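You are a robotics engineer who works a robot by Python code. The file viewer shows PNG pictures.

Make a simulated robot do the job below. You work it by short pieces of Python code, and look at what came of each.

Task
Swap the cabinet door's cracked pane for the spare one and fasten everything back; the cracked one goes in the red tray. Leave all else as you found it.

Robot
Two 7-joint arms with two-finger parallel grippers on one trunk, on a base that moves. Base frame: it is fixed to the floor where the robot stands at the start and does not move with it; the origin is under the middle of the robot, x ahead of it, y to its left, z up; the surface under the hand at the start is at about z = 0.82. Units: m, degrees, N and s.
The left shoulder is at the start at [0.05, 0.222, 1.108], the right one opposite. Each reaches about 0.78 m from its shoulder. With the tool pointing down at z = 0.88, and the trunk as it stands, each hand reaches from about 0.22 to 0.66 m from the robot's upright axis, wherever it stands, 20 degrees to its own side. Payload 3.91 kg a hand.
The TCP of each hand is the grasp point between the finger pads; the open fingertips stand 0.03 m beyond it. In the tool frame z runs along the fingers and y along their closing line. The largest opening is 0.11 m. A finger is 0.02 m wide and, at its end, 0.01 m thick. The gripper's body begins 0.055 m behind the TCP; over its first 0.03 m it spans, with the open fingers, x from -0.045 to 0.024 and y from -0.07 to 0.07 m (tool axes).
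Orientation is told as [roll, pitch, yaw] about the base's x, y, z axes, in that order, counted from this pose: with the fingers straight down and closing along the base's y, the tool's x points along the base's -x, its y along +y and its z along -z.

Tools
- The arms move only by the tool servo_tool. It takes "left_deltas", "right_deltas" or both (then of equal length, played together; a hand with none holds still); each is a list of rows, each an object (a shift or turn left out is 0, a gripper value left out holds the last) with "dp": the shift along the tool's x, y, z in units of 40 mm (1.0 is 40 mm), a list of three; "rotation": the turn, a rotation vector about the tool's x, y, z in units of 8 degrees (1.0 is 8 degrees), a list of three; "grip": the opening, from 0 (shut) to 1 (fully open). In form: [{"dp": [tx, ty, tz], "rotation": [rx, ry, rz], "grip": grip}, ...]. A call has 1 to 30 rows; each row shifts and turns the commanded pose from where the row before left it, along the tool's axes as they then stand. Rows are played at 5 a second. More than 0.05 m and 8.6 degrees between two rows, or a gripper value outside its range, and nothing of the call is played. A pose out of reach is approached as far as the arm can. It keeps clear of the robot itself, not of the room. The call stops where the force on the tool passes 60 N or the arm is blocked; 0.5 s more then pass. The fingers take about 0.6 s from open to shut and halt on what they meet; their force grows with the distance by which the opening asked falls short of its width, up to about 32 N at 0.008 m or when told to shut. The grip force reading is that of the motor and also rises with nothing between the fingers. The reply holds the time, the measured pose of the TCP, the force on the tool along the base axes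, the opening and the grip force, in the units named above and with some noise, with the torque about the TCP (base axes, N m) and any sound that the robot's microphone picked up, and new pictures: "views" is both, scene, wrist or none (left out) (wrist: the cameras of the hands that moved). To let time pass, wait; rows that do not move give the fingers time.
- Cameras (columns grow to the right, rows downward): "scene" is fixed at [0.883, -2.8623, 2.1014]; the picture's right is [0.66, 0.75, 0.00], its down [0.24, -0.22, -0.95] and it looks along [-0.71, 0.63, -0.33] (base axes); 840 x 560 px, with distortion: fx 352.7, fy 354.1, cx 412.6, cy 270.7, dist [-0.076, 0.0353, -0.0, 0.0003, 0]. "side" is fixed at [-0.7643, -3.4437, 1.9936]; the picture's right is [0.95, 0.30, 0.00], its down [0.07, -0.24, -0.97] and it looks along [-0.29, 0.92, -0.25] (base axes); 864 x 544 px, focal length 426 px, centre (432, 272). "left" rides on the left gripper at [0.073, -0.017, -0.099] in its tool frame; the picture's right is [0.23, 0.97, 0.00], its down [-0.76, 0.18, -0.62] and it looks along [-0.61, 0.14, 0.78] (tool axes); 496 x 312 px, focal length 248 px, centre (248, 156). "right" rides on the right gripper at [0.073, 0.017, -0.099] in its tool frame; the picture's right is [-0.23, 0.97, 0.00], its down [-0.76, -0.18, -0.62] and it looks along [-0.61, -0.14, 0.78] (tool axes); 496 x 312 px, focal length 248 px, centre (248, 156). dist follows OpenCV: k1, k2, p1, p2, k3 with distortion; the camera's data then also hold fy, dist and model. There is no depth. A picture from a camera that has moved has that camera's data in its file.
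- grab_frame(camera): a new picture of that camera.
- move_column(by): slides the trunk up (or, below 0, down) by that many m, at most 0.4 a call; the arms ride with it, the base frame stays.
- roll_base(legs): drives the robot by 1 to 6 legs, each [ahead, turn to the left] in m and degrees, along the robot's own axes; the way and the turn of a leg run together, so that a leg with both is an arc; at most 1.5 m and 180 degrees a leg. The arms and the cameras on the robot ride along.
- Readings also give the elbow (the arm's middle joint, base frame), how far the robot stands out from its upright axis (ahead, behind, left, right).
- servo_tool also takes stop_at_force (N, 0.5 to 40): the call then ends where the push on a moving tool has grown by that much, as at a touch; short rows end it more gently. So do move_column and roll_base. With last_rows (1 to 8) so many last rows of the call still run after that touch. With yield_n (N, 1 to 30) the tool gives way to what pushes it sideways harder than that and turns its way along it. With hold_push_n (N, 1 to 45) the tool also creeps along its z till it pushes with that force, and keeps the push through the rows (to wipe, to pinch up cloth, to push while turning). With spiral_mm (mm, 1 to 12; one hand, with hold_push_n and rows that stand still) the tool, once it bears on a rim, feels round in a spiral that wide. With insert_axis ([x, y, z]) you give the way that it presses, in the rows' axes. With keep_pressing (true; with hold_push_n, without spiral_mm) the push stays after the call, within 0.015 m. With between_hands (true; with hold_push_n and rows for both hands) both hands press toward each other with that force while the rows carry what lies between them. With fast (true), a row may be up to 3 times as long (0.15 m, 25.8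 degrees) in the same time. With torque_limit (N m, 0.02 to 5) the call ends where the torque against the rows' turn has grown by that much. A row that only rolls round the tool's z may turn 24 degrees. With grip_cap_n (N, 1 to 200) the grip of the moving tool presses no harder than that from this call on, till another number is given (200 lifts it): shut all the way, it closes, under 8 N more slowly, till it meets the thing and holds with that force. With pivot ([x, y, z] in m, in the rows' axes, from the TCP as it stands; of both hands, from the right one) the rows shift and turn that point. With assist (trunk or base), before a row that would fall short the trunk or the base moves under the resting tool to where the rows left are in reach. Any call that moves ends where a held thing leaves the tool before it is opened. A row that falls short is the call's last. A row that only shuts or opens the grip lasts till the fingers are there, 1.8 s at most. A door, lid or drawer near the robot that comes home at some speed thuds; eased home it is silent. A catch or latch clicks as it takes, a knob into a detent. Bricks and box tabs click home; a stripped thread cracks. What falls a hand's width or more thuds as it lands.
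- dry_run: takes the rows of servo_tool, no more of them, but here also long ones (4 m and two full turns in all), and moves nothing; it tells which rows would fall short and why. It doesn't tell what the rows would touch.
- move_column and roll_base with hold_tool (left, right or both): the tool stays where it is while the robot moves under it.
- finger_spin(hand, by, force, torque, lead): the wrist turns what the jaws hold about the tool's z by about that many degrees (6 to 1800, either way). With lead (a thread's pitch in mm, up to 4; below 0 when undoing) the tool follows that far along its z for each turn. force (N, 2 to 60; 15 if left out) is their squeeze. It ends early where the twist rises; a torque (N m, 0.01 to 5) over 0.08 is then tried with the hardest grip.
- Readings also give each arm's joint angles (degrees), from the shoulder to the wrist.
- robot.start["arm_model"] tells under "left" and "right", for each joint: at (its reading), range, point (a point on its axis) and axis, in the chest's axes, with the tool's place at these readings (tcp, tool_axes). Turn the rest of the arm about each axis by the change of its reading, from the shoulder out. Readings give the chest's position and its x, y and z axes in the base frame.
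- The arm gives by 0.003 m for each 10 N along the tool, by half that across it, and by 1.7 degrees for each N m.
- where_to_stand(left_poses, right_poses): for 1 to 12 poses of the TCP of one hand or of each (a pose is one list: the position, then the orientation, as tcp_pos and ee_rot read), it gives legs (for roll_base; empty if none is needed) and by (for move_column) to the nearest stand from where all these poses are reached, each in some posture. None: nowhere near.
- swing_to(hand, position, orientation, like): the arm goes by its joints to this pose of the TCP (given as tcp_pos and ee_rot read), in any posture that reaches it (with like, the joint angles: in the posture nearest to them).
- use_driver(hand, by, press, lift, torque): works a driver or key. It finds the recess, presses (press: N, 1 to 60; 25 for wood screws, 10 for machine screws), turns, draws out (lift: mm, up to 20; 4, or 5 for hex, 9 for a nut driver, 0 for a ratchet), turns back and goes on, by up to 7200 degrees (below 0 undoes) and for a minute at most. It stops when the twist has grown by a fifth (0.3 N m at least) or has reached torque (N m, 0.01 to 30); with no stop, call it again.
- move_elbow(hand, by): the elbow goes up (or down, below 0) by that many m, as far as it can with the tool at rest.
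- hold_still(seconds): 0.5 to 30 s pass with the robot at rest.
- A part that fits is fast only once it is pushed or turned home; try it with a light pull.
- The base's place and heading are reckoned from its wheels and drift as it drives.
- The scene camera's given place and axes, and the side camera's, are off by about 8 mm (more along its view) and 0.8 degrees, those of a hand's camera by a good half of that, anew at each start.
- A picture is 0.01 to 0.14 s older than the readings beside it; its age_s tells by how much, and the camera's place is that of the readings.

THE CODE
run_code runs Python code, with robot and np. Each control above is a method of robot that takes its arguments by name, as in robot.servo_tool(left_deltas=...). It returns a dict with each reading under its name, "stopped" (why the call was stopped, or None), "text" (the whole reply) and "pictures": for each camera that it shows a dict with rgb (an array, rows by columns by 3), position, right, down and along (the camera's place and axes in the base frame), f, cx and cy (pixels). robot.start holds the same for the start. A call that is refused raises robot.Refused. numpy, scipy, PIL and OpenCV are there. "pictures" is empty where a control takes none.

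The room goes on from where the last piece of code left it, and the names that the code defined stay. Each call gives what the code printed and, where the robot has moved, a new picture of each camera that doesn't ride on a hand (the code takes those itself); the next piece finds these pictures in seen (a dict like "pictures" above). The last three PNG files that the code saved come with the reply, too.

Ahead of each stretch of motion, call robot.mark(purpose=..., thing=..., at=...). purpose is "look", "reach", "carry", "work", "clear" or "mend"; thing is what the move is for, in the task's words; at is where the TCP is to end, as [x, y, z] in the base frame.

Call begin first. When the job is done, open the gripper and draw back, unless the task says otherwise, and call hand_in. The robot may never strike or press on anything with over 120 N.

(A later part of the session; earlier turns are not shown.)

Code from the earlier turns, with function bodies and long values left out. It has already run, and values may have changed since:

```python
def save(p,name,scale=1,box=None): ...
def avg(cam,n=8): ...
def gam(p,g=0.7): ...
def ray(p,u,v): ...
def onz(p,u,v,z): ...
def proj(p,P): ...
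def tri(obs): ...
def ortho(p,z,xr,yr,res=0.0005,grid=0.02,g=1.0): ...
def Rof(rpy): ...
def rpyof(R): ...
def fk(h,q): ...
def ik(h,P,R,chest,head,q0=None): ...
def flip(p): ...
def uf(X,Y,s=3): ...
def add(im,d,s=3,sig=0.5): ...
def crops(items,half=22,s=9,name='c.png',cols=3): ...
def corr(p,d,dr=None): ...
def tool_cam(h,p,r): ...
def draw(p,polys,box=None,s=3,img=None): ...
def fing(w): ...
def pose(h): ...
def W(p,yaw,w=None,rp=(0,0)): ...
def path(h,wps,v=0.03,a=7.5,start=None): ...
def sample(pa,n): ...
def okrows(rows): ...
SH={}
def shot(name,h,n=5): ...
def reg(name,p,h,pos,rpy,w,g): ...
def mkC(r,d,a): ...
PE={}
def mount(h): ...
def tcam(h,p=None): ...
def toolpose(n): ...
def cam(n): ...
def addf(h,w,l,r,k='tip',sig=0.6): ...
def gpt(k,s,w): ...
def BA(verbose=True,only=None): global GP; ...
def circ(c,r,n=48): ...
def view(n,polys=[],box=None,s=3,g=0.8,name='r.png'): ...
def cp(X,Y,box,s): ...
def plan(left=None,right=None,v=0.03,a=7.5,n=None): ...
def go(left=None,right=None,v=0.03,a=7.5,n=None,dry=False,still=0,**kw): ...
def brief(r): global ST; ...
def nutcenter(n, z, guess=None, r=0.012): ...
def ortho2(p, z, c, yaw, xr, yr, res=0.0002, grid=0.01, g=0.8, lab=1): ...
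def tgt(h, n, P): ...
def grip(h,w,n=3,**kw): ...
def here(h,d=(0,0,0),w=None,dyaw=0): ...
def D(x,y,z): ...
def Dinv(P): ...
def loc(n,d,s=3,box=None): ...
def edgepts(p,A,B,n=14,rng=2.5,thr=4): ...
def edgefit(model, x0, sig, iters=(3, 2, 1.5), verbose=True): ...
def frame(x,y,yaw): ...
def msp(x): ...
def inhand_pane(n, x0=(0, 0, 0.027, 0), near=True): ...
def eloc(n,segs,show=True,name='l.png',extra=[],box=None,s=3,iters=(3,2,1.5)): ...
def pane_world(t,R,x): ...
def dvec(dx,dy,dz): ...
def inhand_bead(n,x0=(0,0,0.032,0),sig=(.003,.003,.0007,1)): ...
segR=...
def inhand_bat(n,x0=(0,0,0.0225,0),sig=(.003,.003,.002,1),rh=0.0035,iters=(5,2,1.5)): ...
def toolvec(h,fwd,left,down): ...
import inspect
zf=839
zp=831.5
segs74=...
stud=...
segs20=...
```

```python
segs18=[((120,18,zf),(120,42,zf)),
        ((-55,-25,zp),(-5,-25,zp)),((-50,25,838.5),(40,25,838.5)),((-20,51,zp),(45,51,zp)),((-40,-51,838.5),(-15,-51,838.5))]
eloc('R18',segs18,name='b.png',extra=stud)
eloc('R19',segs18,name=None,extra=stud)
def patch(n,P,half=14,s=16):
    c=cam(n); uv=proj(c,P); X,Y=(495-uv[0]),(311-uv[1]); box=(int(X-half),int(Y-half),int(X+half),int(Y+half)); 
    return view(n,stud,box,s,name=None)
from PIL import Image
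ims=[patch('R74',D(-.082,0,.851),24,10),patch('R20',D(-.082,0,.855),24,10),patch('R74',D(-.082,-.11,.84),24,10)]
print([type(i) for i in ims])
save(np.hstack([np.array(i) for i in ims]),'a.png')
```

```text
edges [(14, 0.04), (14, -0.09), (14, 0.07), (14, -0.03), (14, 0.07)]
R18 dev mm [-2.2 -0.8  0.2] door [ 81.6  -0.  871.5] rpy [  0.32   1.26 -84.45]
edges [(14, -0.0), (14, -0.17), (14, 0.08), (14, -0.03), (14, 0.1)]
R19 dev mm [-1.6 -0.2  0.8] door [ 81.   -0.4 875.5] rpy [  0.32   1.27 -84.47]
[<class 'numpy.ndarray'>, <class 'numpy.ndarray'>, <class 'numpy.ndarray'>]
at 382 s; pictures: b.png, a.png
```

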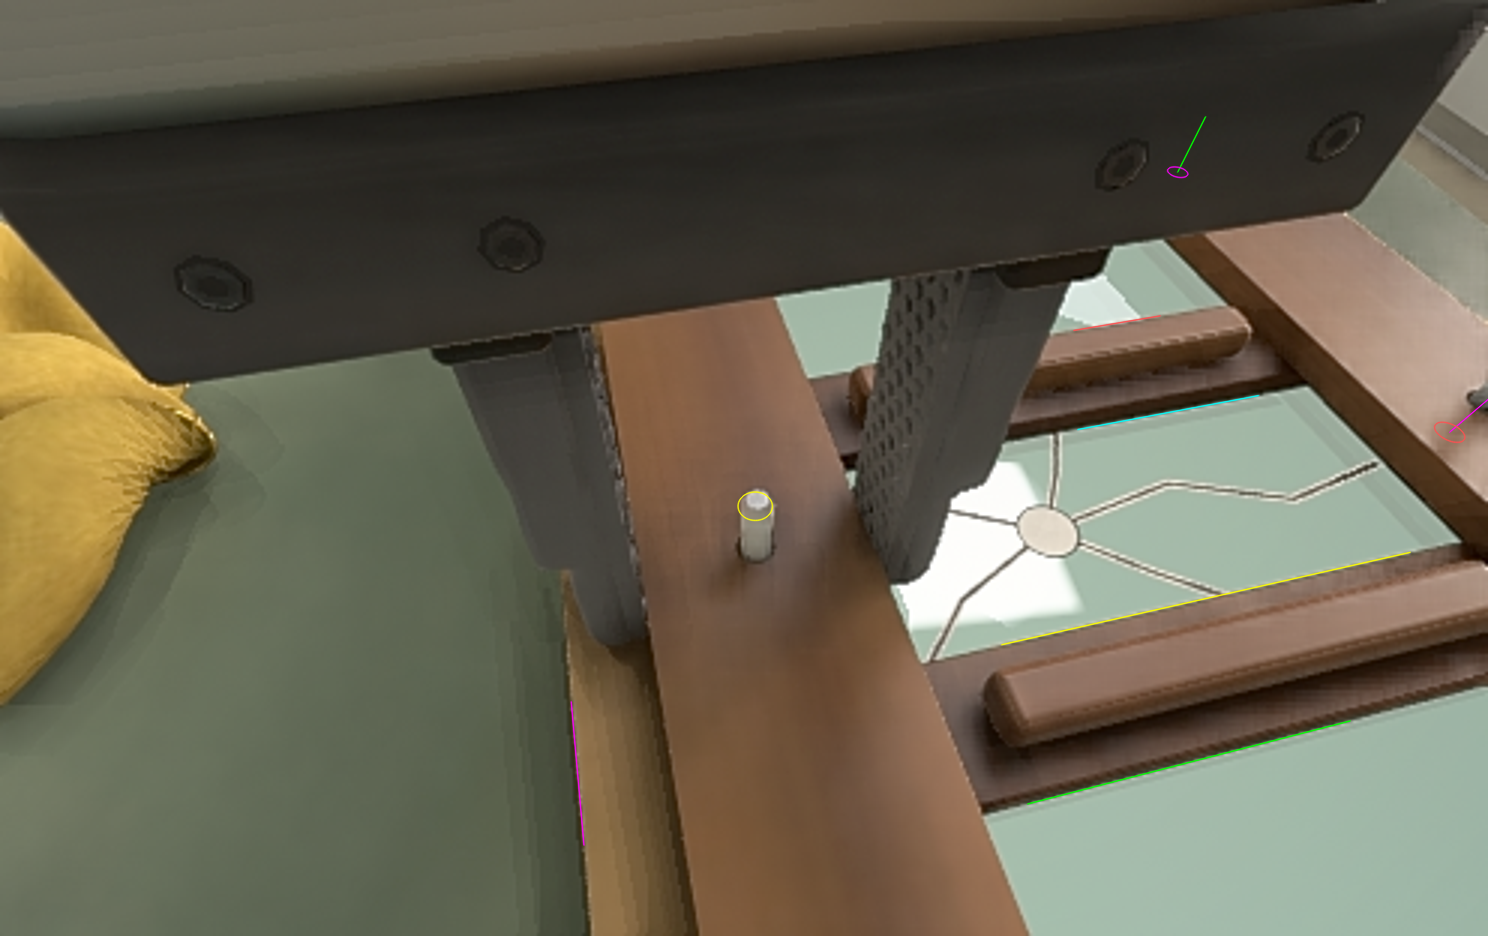

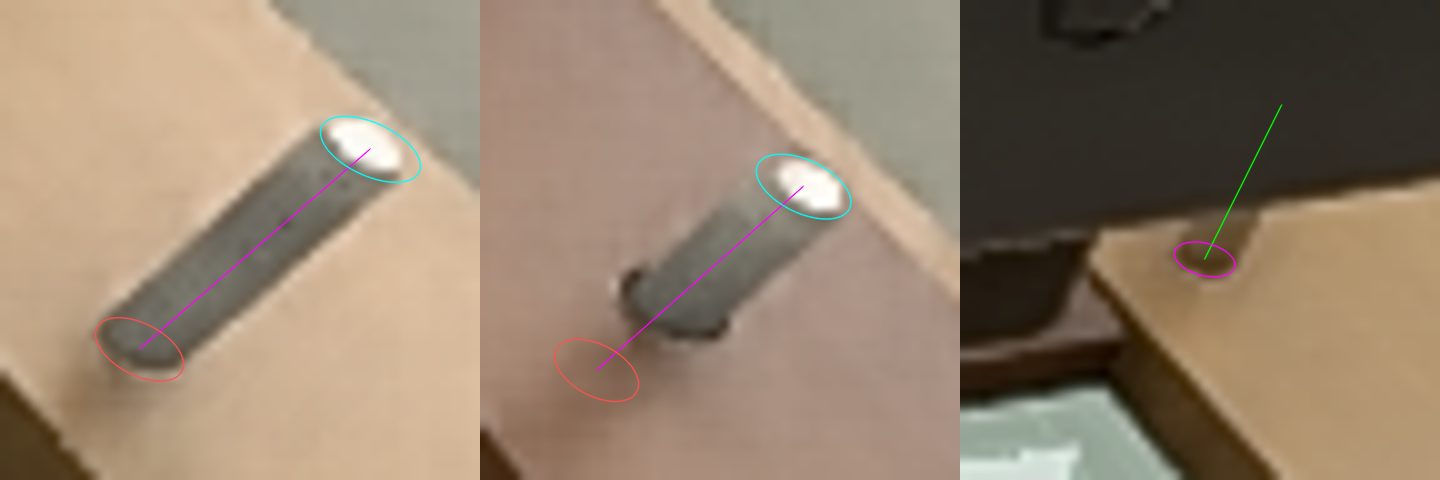

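```python
robot.mark(purpose='carry',thing='far retaining strip onto its stud and pins',at=list(map(float,D(.082,0.0008,0.871))))
d=dvec(-1.2,1.8,0)
r=go(right=[here('right',d+[0,0,-0.002]),here('right',d+[0,0,-0.021])],v=0.002,stop_at_force=3)
print(r['text'])
shot('R75','right'); eloc('R75',segs74[1:7],name='a.png',extra=stud)
```

```text
t=384.2 stopped=stopped in row 9 (right hand): the force on the tool changed by as much as was asked; the commanded pose now lies on the row's line, as far along as the tool got chest=[0.1993, 0.1053, 1.1093]
 right p=[0.6725, 0.1671, 0.8868] rot=[0.2, 0.1, -84.6] F=[-0.1, -0.3, -0.7] T=[-0.03, 0.03, -0.01] w=0.0434 gf=32.1 q=[  79.    6.  -81.   74. -103.   94.  -24.]
right joints allow a turn about the tool's z of: [200.0, -140.0] | stopped in row 9 (right hand): the force on the tool changed by as much as was asked; the commanded pose now lies on the row's line, as far along as the tool got
time: 384.2
left_tcp_pos: [0.7589, 0.3445, 0.8587]
left_ee_rot: [-0.3, 0.0, -86.3]
left_contact_force: [0.0, 1.2, 0.7]
left_torque: [0.01, 0.01, 0.01]
left_gripper_width: 0.0522
left_grasp_force: 0.0
left_joint angles: [79.5, 24.8, -81.8, 57.3, 80.1, -88.3, -58.8]
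left_elbow: [0.4942, 0.4598, 1.0597]
right_tcp_pos: [0.6725, 0.1671, 0.8868]
right_ee_rot: [0.2, 0.1, -84.6]
right_contact_force: [-0.1, -0.3, -0.7]
right_torque: [-0.03, 0.03, -0.01]
right_gripper_width: 0.0434
right_grasp_force: 32.1
right_joint angles: [79.4, 5.8, -80.8, 73.6, -102.6, 94.5, -24.4]
right_elbow: [0.558, -0.0999, 1.0594]
right joints allow a turn about the tool's z of: [200.0, -140.0]
trunk travel left (down, up): [-0.352, 0.131]
robot x, y, heading: [0.1977, 0.1051, 4.5]
stands out: [0.635, 0.293, 0.395, 0.296]
chest position: [0.1993, 0.1053, 1.1093]
chest axes: [[0.9968, 0.0803, -0.0001], [-0.0803, 0.9968, 0.0], [0.0001, 0.0, 1.0]]
stopped in row 9 (right hand): the force on the tool changed by as much as was asked; the commanded pose now lies on the row's line, as far along as the tool got
R75 cam in tool [ 0.0739  0.0178 -0.0979]
edges [(14, 0.07), (14, 0.05), (13, 0.05), (14, -0.21), (14, 0.56), (14, -0.17)]
R75 dev mm [0.6 0.5 0.2] door [ 81.7   0.9 887. ] rpy [  0.15   0.14 -84.63]
at 384 s; pictures: scene, side, a.png
```

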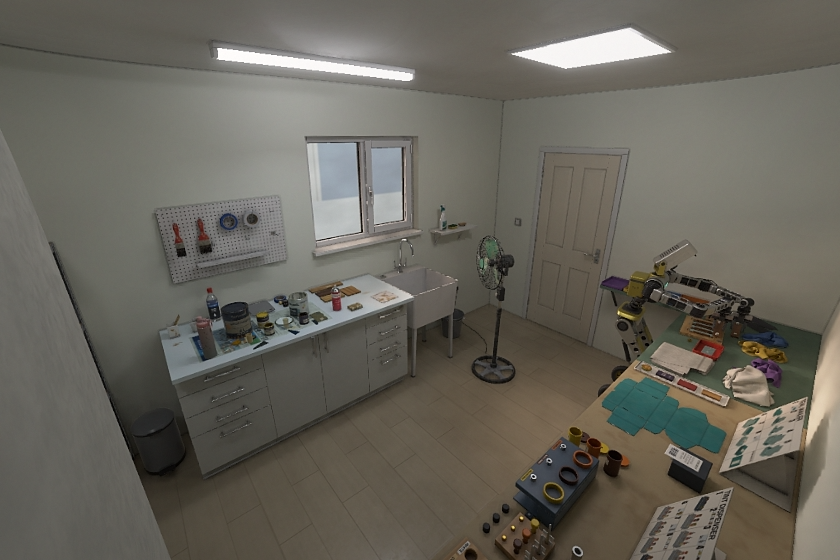

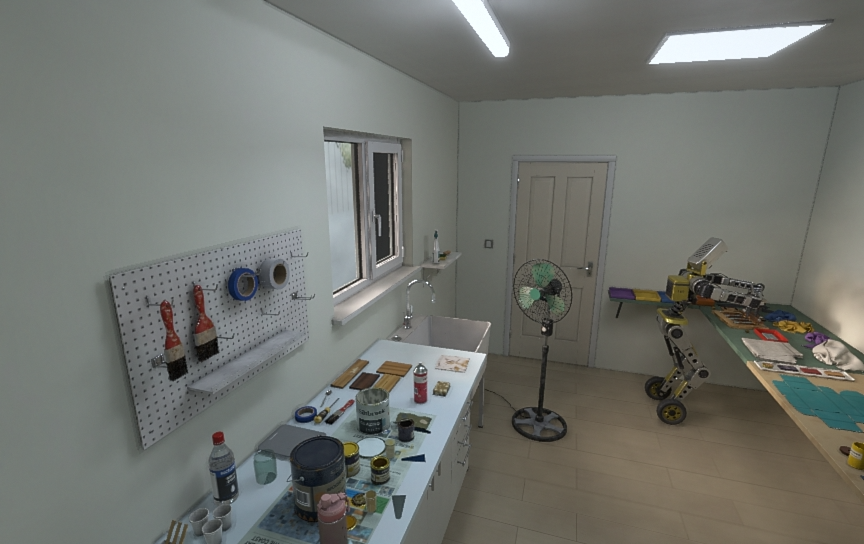

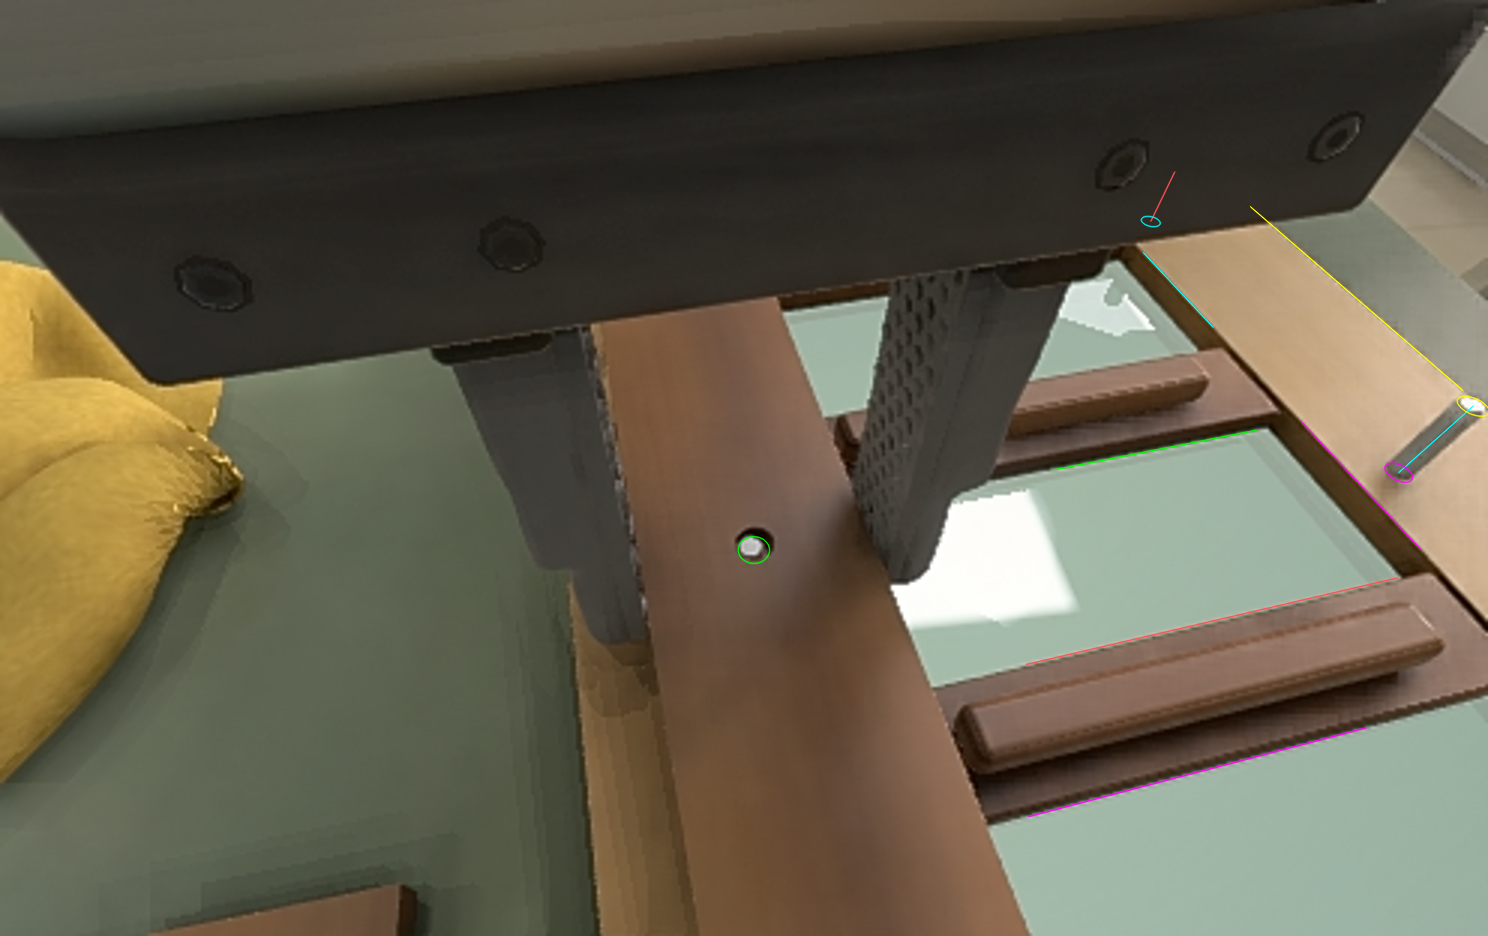

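```python
shot('L75','left'); 
pins=[[D(.082,s*.11,.839),D(.082,s*.11,.857)] for s in(1,-1)]
view('L75',pins,name='b.png')
x,im=inhand_bat('R75',x0=(0.0008,0,0.0215,0)); save(im,'c.png')
save(np.hstack([view(n,[],(235,155,269,195),16,name=None) for n in('R75','R18','R19')]),'a.png')
```

```text
L75 cam in tool [ 0.0723 -0.0186 -0.0988]
R75 strip in hand: fwd,left,depth mm [ 2.01 -0.5  23.26] yaw 0.01
at 384 s; pictures: b.png, c.png, a.png
```

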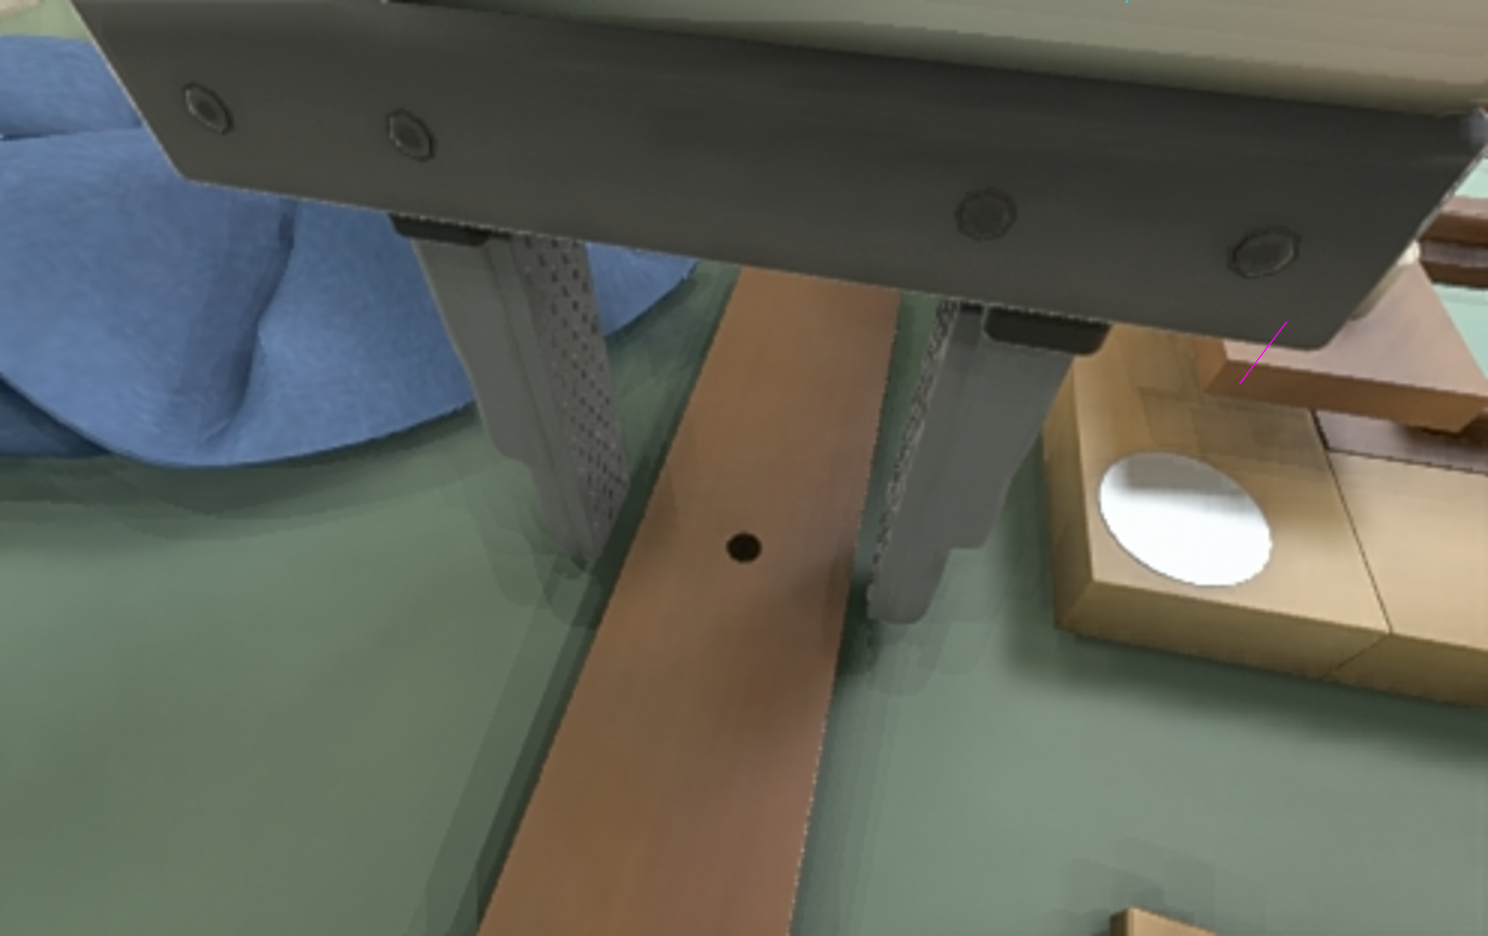

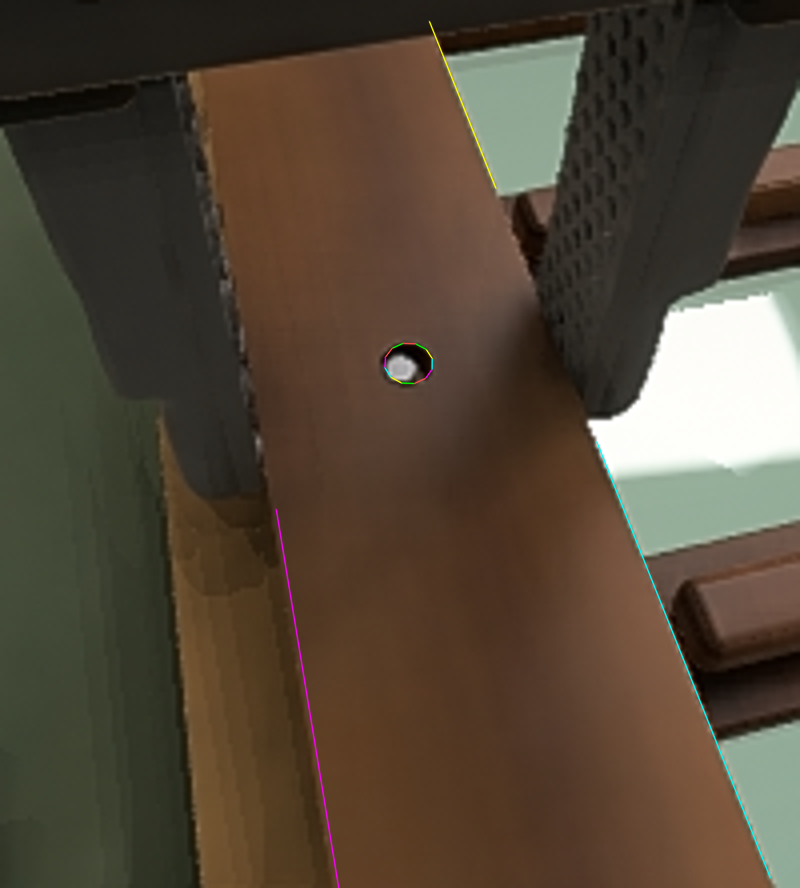

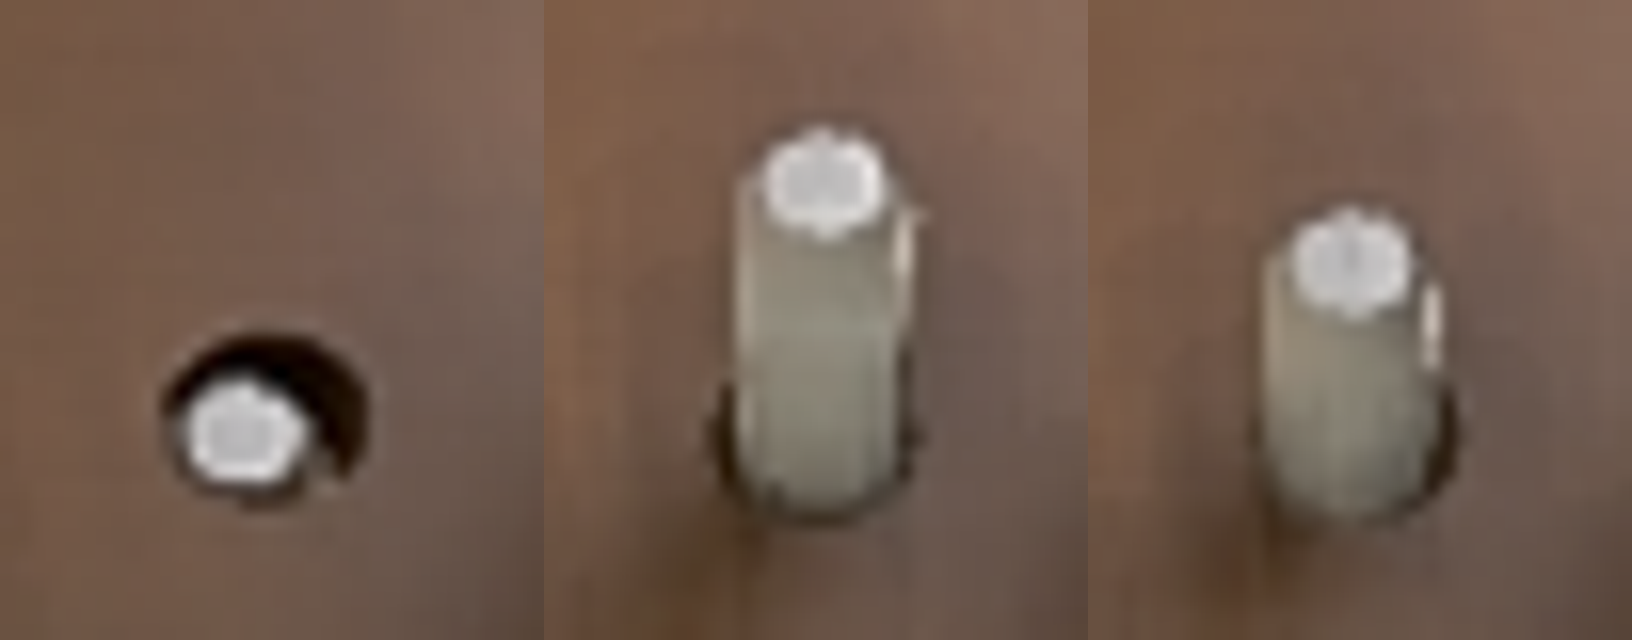

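```python
segsL=[((120,125,zf),(120,168,zf)),((118,170,zf),(65,170,zf)),((70.1,131,zf),(70.1,168,zf)),((68,129,zf),(52,129,zf)),((118,170,820),(70,170,820))]
zb0=0.8574
def stripbox(x,y,yaw,z0):
    c,s=np.cos(np.radians(yaw)),np.sin(np.radians(yaw))
    P=lambda u,v,z: D(x+c*u-s*v,y+s*u+c*v,z)
    o=[[P(-.022,-.135,z),P(.022,-.135,z),P(.022,.135,z),P(-.022,.135,z),P(-.022,-.135,z)] for z in(z0,z0+.008)]
    o+=[[P(a*.022,b*.135,z0),P(a*.022,b*.135,z0+.008)] for a in(1,-1) for b in(1,-1)]
    return o
eloc('L75',segsL,name='a.png',extra=stripbox(.082,0,0,zb0),box=(340,80,496,240),s=8)
```

```text
edges [(14, 0.09), (14, 0.24), (14, -0.09), (14, 0.11), (14, -0.41)]
L75 dev mm [ 0.4 -0.2 -2. ] door [184.7 168.3 856.7] rpy [ -0.32  -0.07 -86.3 ]
at 384 s; pictures: a.png
```

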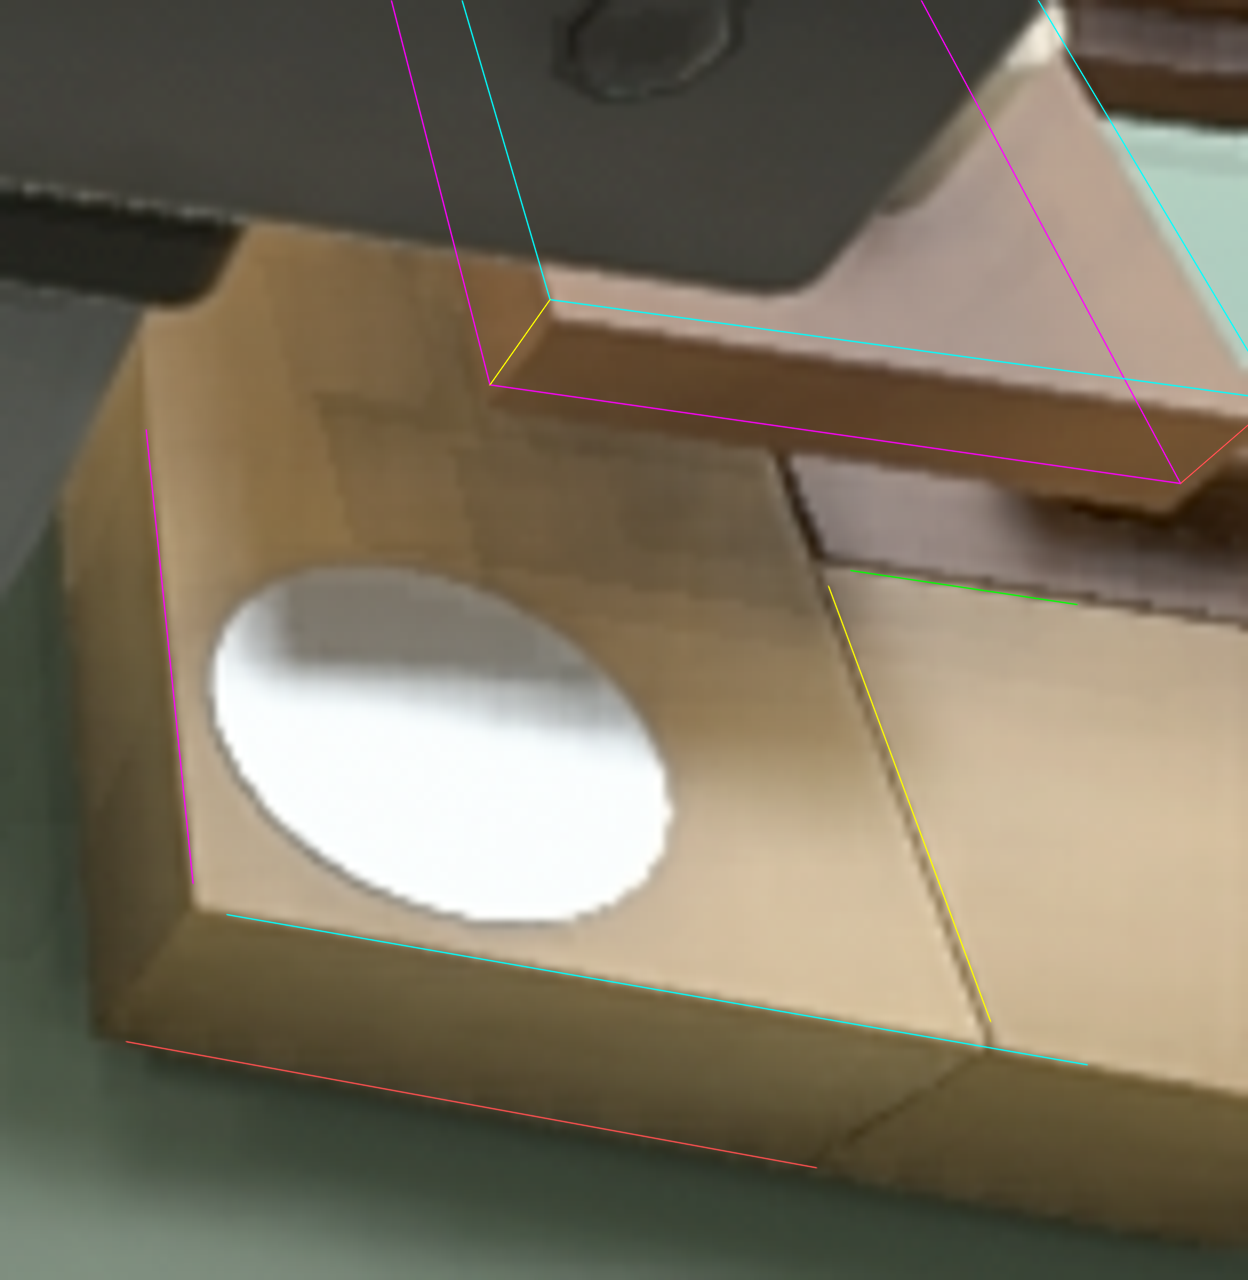

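```python
robot.mark(purpose='carry',thing='far retaining strip onto its stud and pins',at=list(map(float,D(.082,0.0008,0.871))))
d=dvec(0.7,-0.2,0)
r=go(right=[here('right',d+[0,0,-0.0003],dyaw=0.22),here('right',d+[0,0,-0.019],dyaw=0.22)],v=0.0015,a=0.3,stop_at_force=6)
print([l for l in r['text'].split('\n') if 'sound' in l or 'heard' in l])
shot('R76','right'); eloc('R76',segs74[1:2]+segs74[4:7],name='a.png',extra=stud)
```

```text
t=387.3 stopped=None chest=[0.1993, 0.1053, 1.1094]
 right p=[0.6721, 0.1677, 0.8693] rot=[0.2, 0.1, -84.5] F=[0.4, -0.9, 0.0] T=[0.08, -0.01, 0.09] w=0.0434 gf=32.0 q=[  78.    6.  -82.   73. -104.   93.  -25.]
right joints allow a turn about the tool's z of: [210.0, -140.0]
[]
R76 cam in tool [ 0.0742  0.0165 -0.0997]
edges [(14, -0.02), (14, -0.11), (14, 0.23), (14, -0.11)]
R76 dev mm [ 1.6 -0.2  1.5] door [ 82.3   0.8 870.8] rpy [  0.3    1.02 -84.53]
at 387 s; pictures: scene, side, a.png
```

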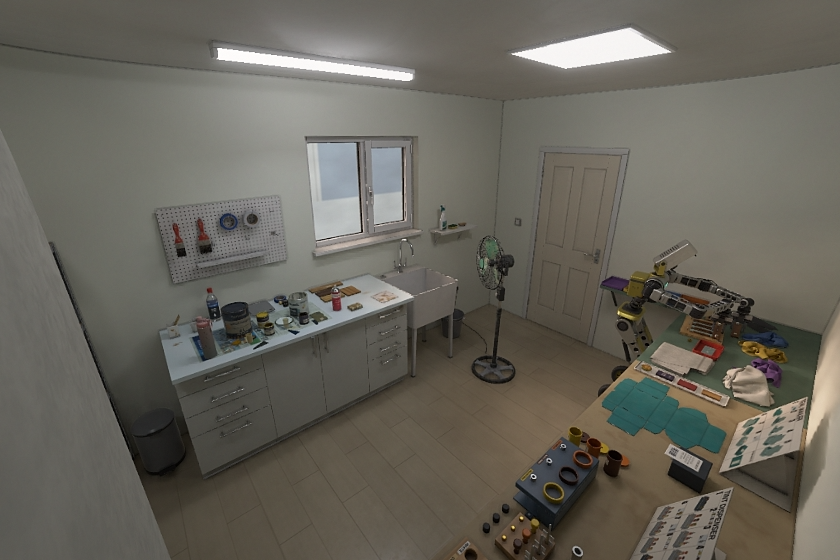

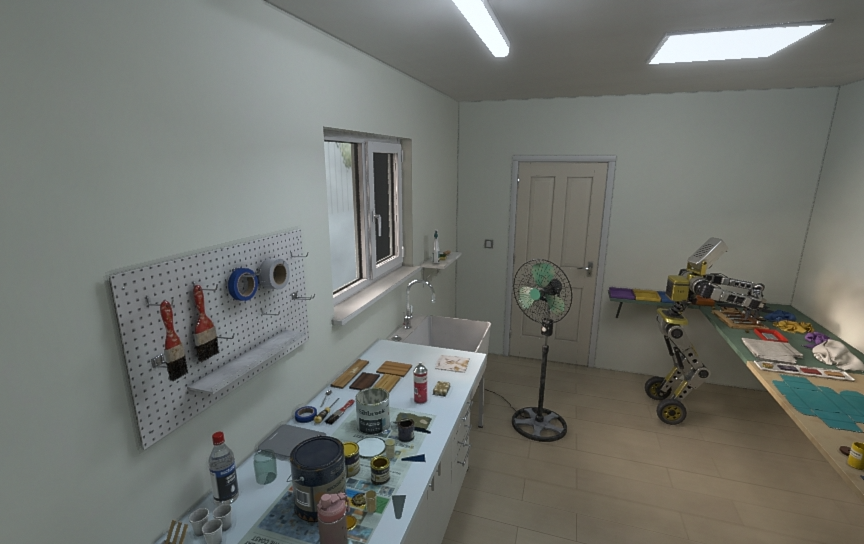

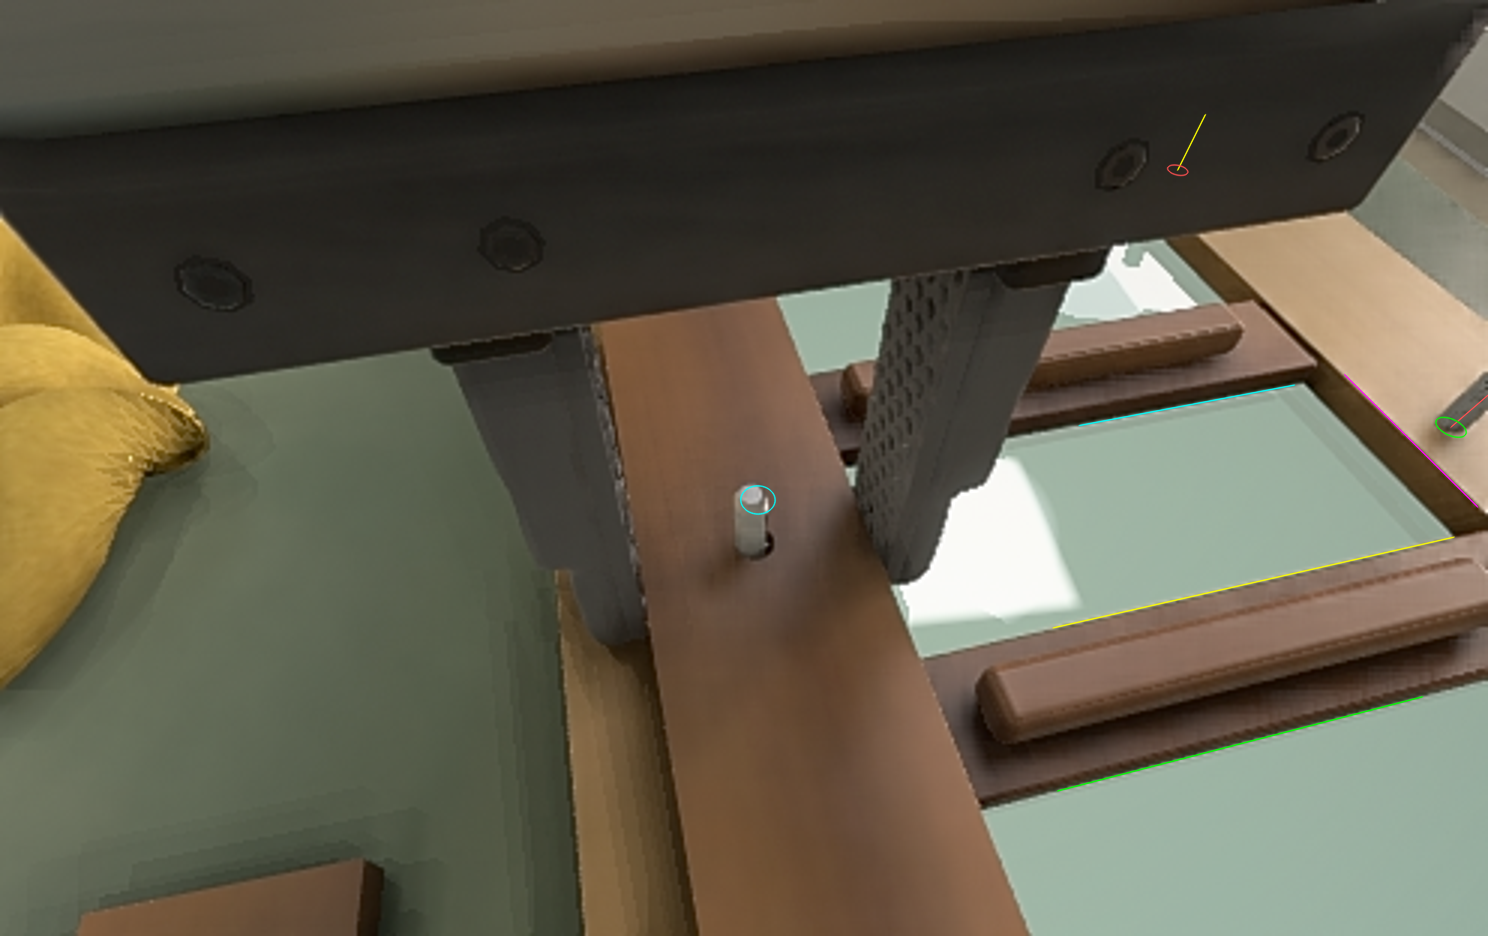

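```python
robot.mark(purpose='work',thing='press far retaining strip home',at=list(map(float,D(.082,0.0008,0.868))))
r=go(right=[here('right',dvec(0.4,-0.2,-9))],v=0.001,stop_at_force=22)
print(r['text'])
shot('R77','right'); shot('L77','left'); PE['L77']=PE['L75']
save(np.hstack([view(n,[],(235,150,269,195),16,name=None) for n in('R76','R77','R18')]),'a.png')
view('L77',stripbox(.082,0,0,0.8395),(340,80,496,240),8,name='b.png');
```

```text
t=389.7 stopped=None chest=[0.1965, 0.105, 1.11]
 right p=[0.6722, 0.1677, 0.869] rot=[0.1, 0.2, -84.5] F=[-2.9, -1.1, 18.2] T=[-0.11, 0.12, -0.04] w=0.0434 gf=32.2 q=[  78.    5.  -82.   72. -104.   93.  -25.]
right joints allow a turn about the tool's z of: [210.0, -140.0]
time: 389.7
left_tcp_pos: [0.7576, 0.3454, 0.8591]
left_ee_rot: [-0.2, 0.1, -86.3]
left_contact_force: [0.6, -1.7, 0.7]
left_torque: [0.02, -0.02, 0.01]
left_gripper_width: 0.0522
left_grasp_force: 0.1
left_joint angles: [79.5, 24.7, -81.8, 57.3, 80.1, -88.3, -58.8]
left_elbow: [0.4942, 0.4598, 1.0597]
right_tcp_pos: [0.6722, 0.1677, 0.869]
right_ee_rot: [0.1, 0.2, -84.5]
right_contact_force: [-2.9, -1.1, 18.2]
right_torque: [-0.11, 0.12, -0.04]
right_gripper_width: 0.0434
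right_grasp_force: 32.2
right_joint angles: [77.8, 5.4, -81.9, 72.5, -103.6, 92.6, -25.1]
right_elbow: [0.5607, -0.0945, 1.0518]
right joints allow a turn about the tool's z of: [210.0, -140.0]
trunk travel left (down, up): [-0.352, 0.131]
robot x, y, heading: [0.1977, 0.1051, 4.5]
stands out: [0.633, 0.293, 0.394, 0.294]
chest position: [0.1965, 0.105, 1.11]
chest axes: [[0.9968, 0.0803, 0.0017], [-0.0803, 0.9968, 0.0002], [-0.0016, -0.0003, 1.0]]
R77 cam in tool [ 0.0742  0.0163 -0.0996]
L77 cam in tool [ 0.0695 -0.0186 -0.0995]
at 390 s; pictures: scene, side, a.png, b.png
```

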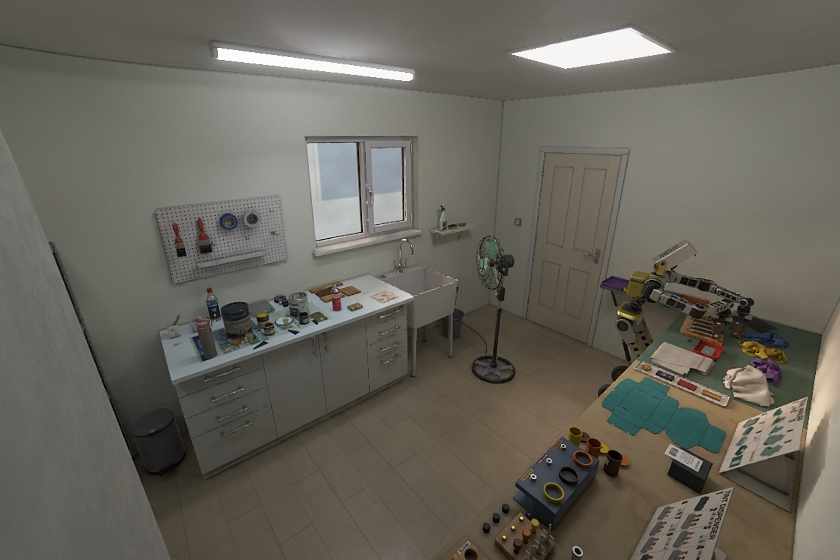

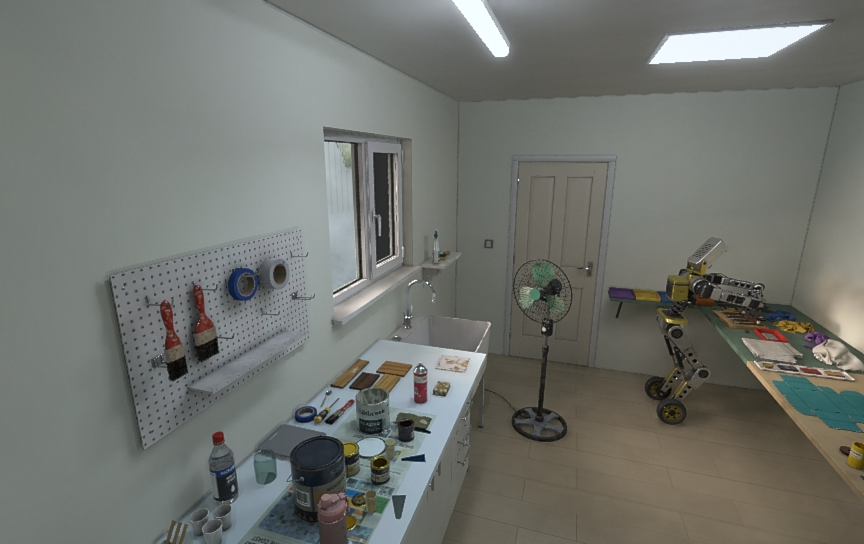

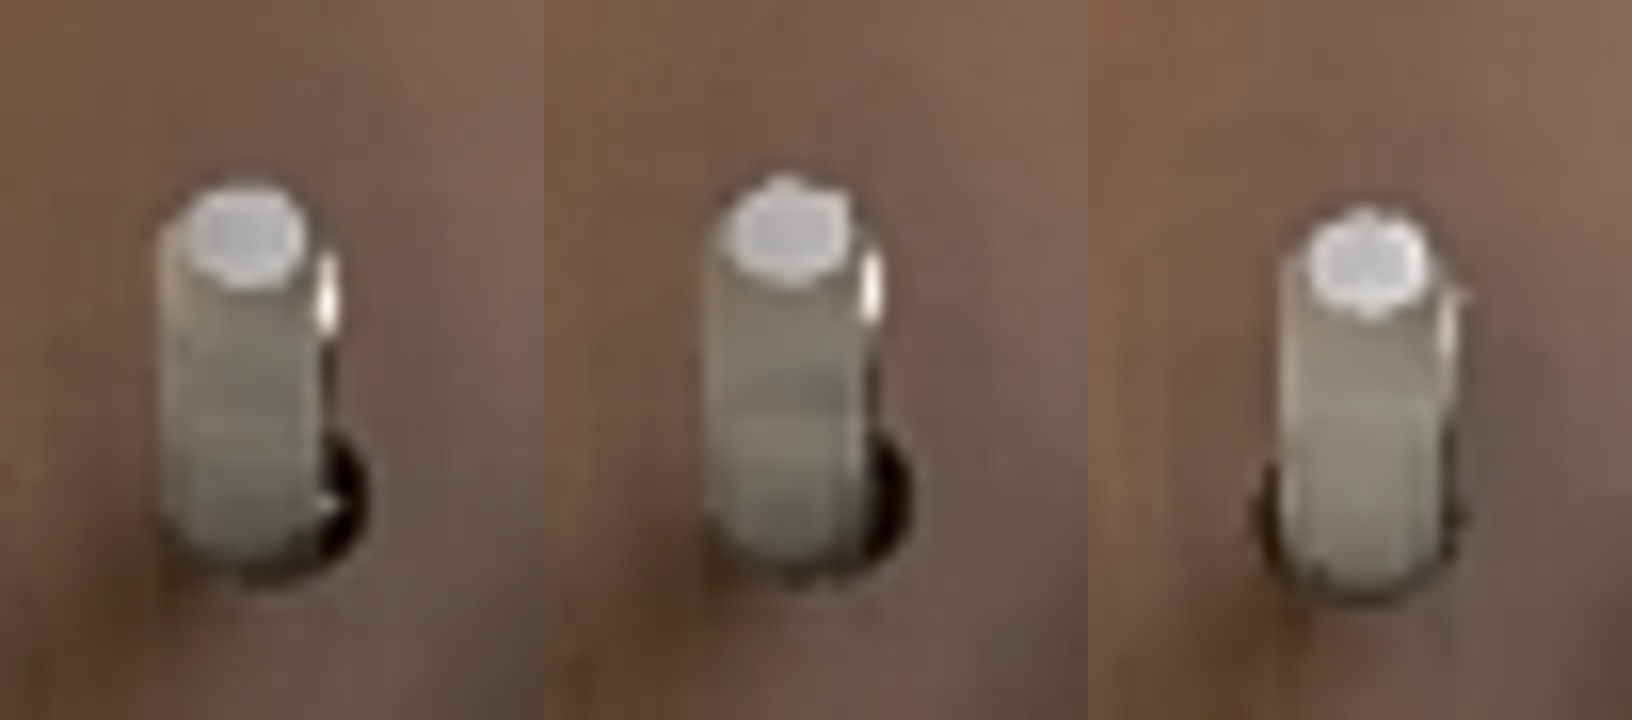

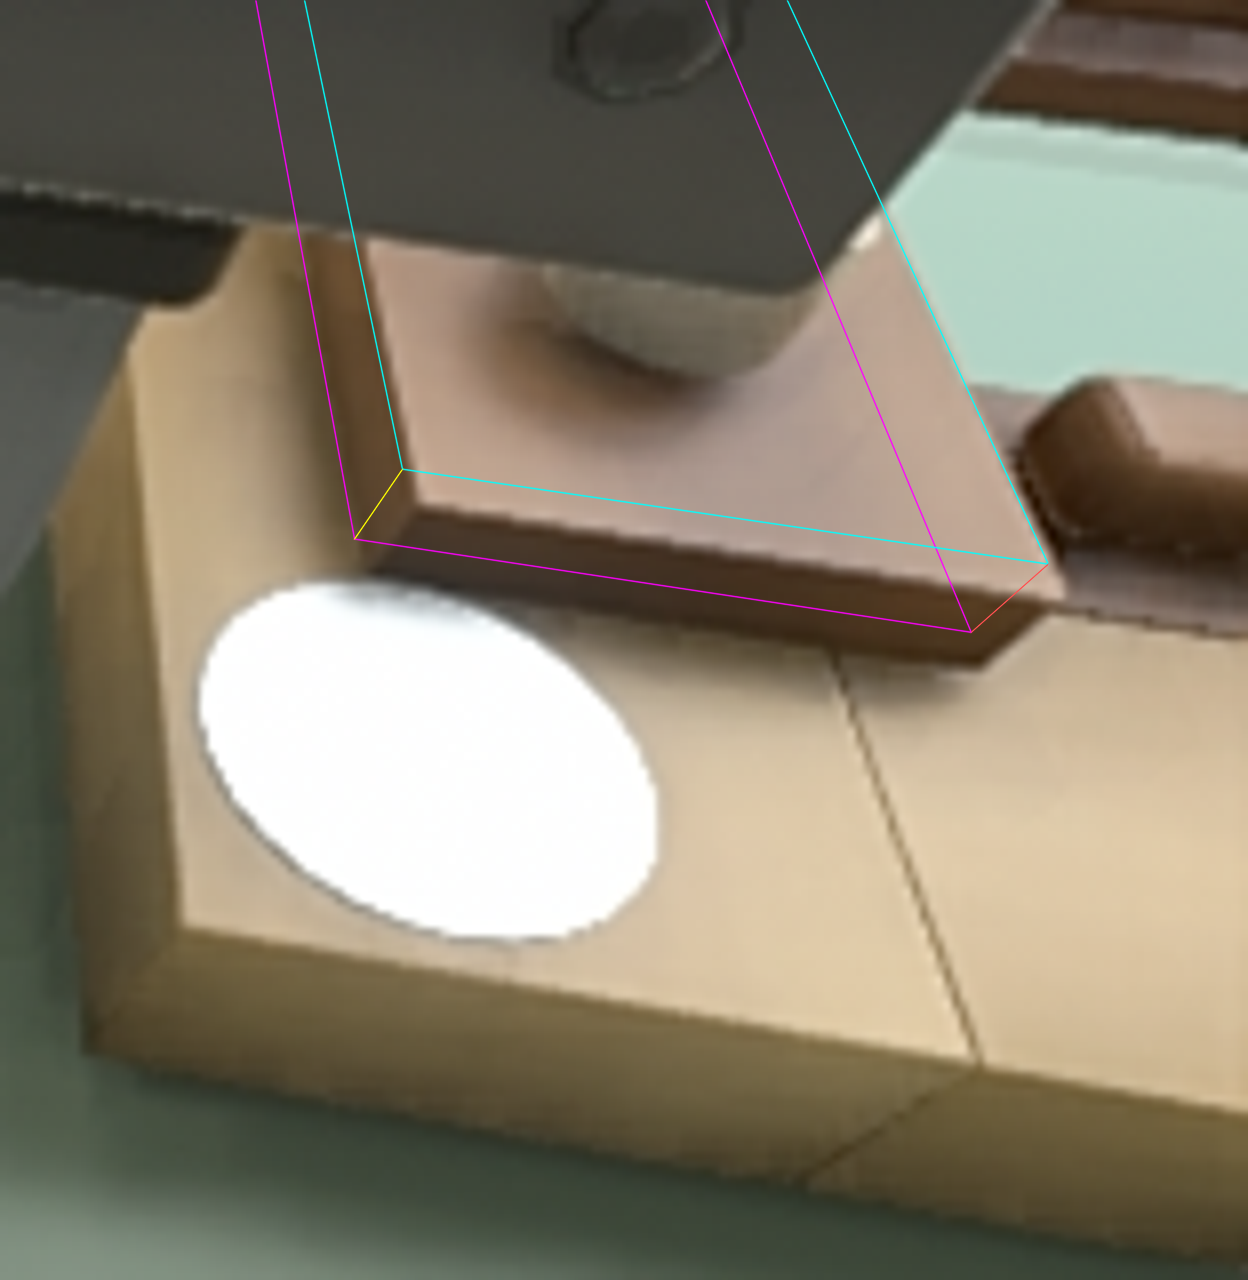

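```python
robot.mark(purpose='work',thing='press far retaining strip home',at=list(map(float,D(.082,0.0008,0.868))))
r=robot.servo_tool(right_deltas=[dict(dp=[0,0,0.0015/0.04])]*7+[dict(dp=[0,0,0])]*2,stop_at_force=24); brief(r)
shot('R78','right')
save(np.hstack([view(n,[],(235,150,269,195),16,name=None) for n in('R77','R78','R18')]),'a.png')
```

```text
t=391.7 stopped=None chest=[0.1958, 0.1057, 1.1093]
 right p=[0.672, 0.1677, 0.8688] rot=[0.5, 0.2, -84.4] F=[-5.6, -4.4, 36.1] T=[-0.21, 0.1, -0.04] w=0.0434 gf=31.4 q=[  78.    5.  -82.   72. -104.   92.  -25.]
right joints allow a turn about the tool's z of: [210.0, -140.0]
R78 cam in tool [ 0.0716  0.017  -0.0981]
at 392 s; pictures: scene, side, a.png
```

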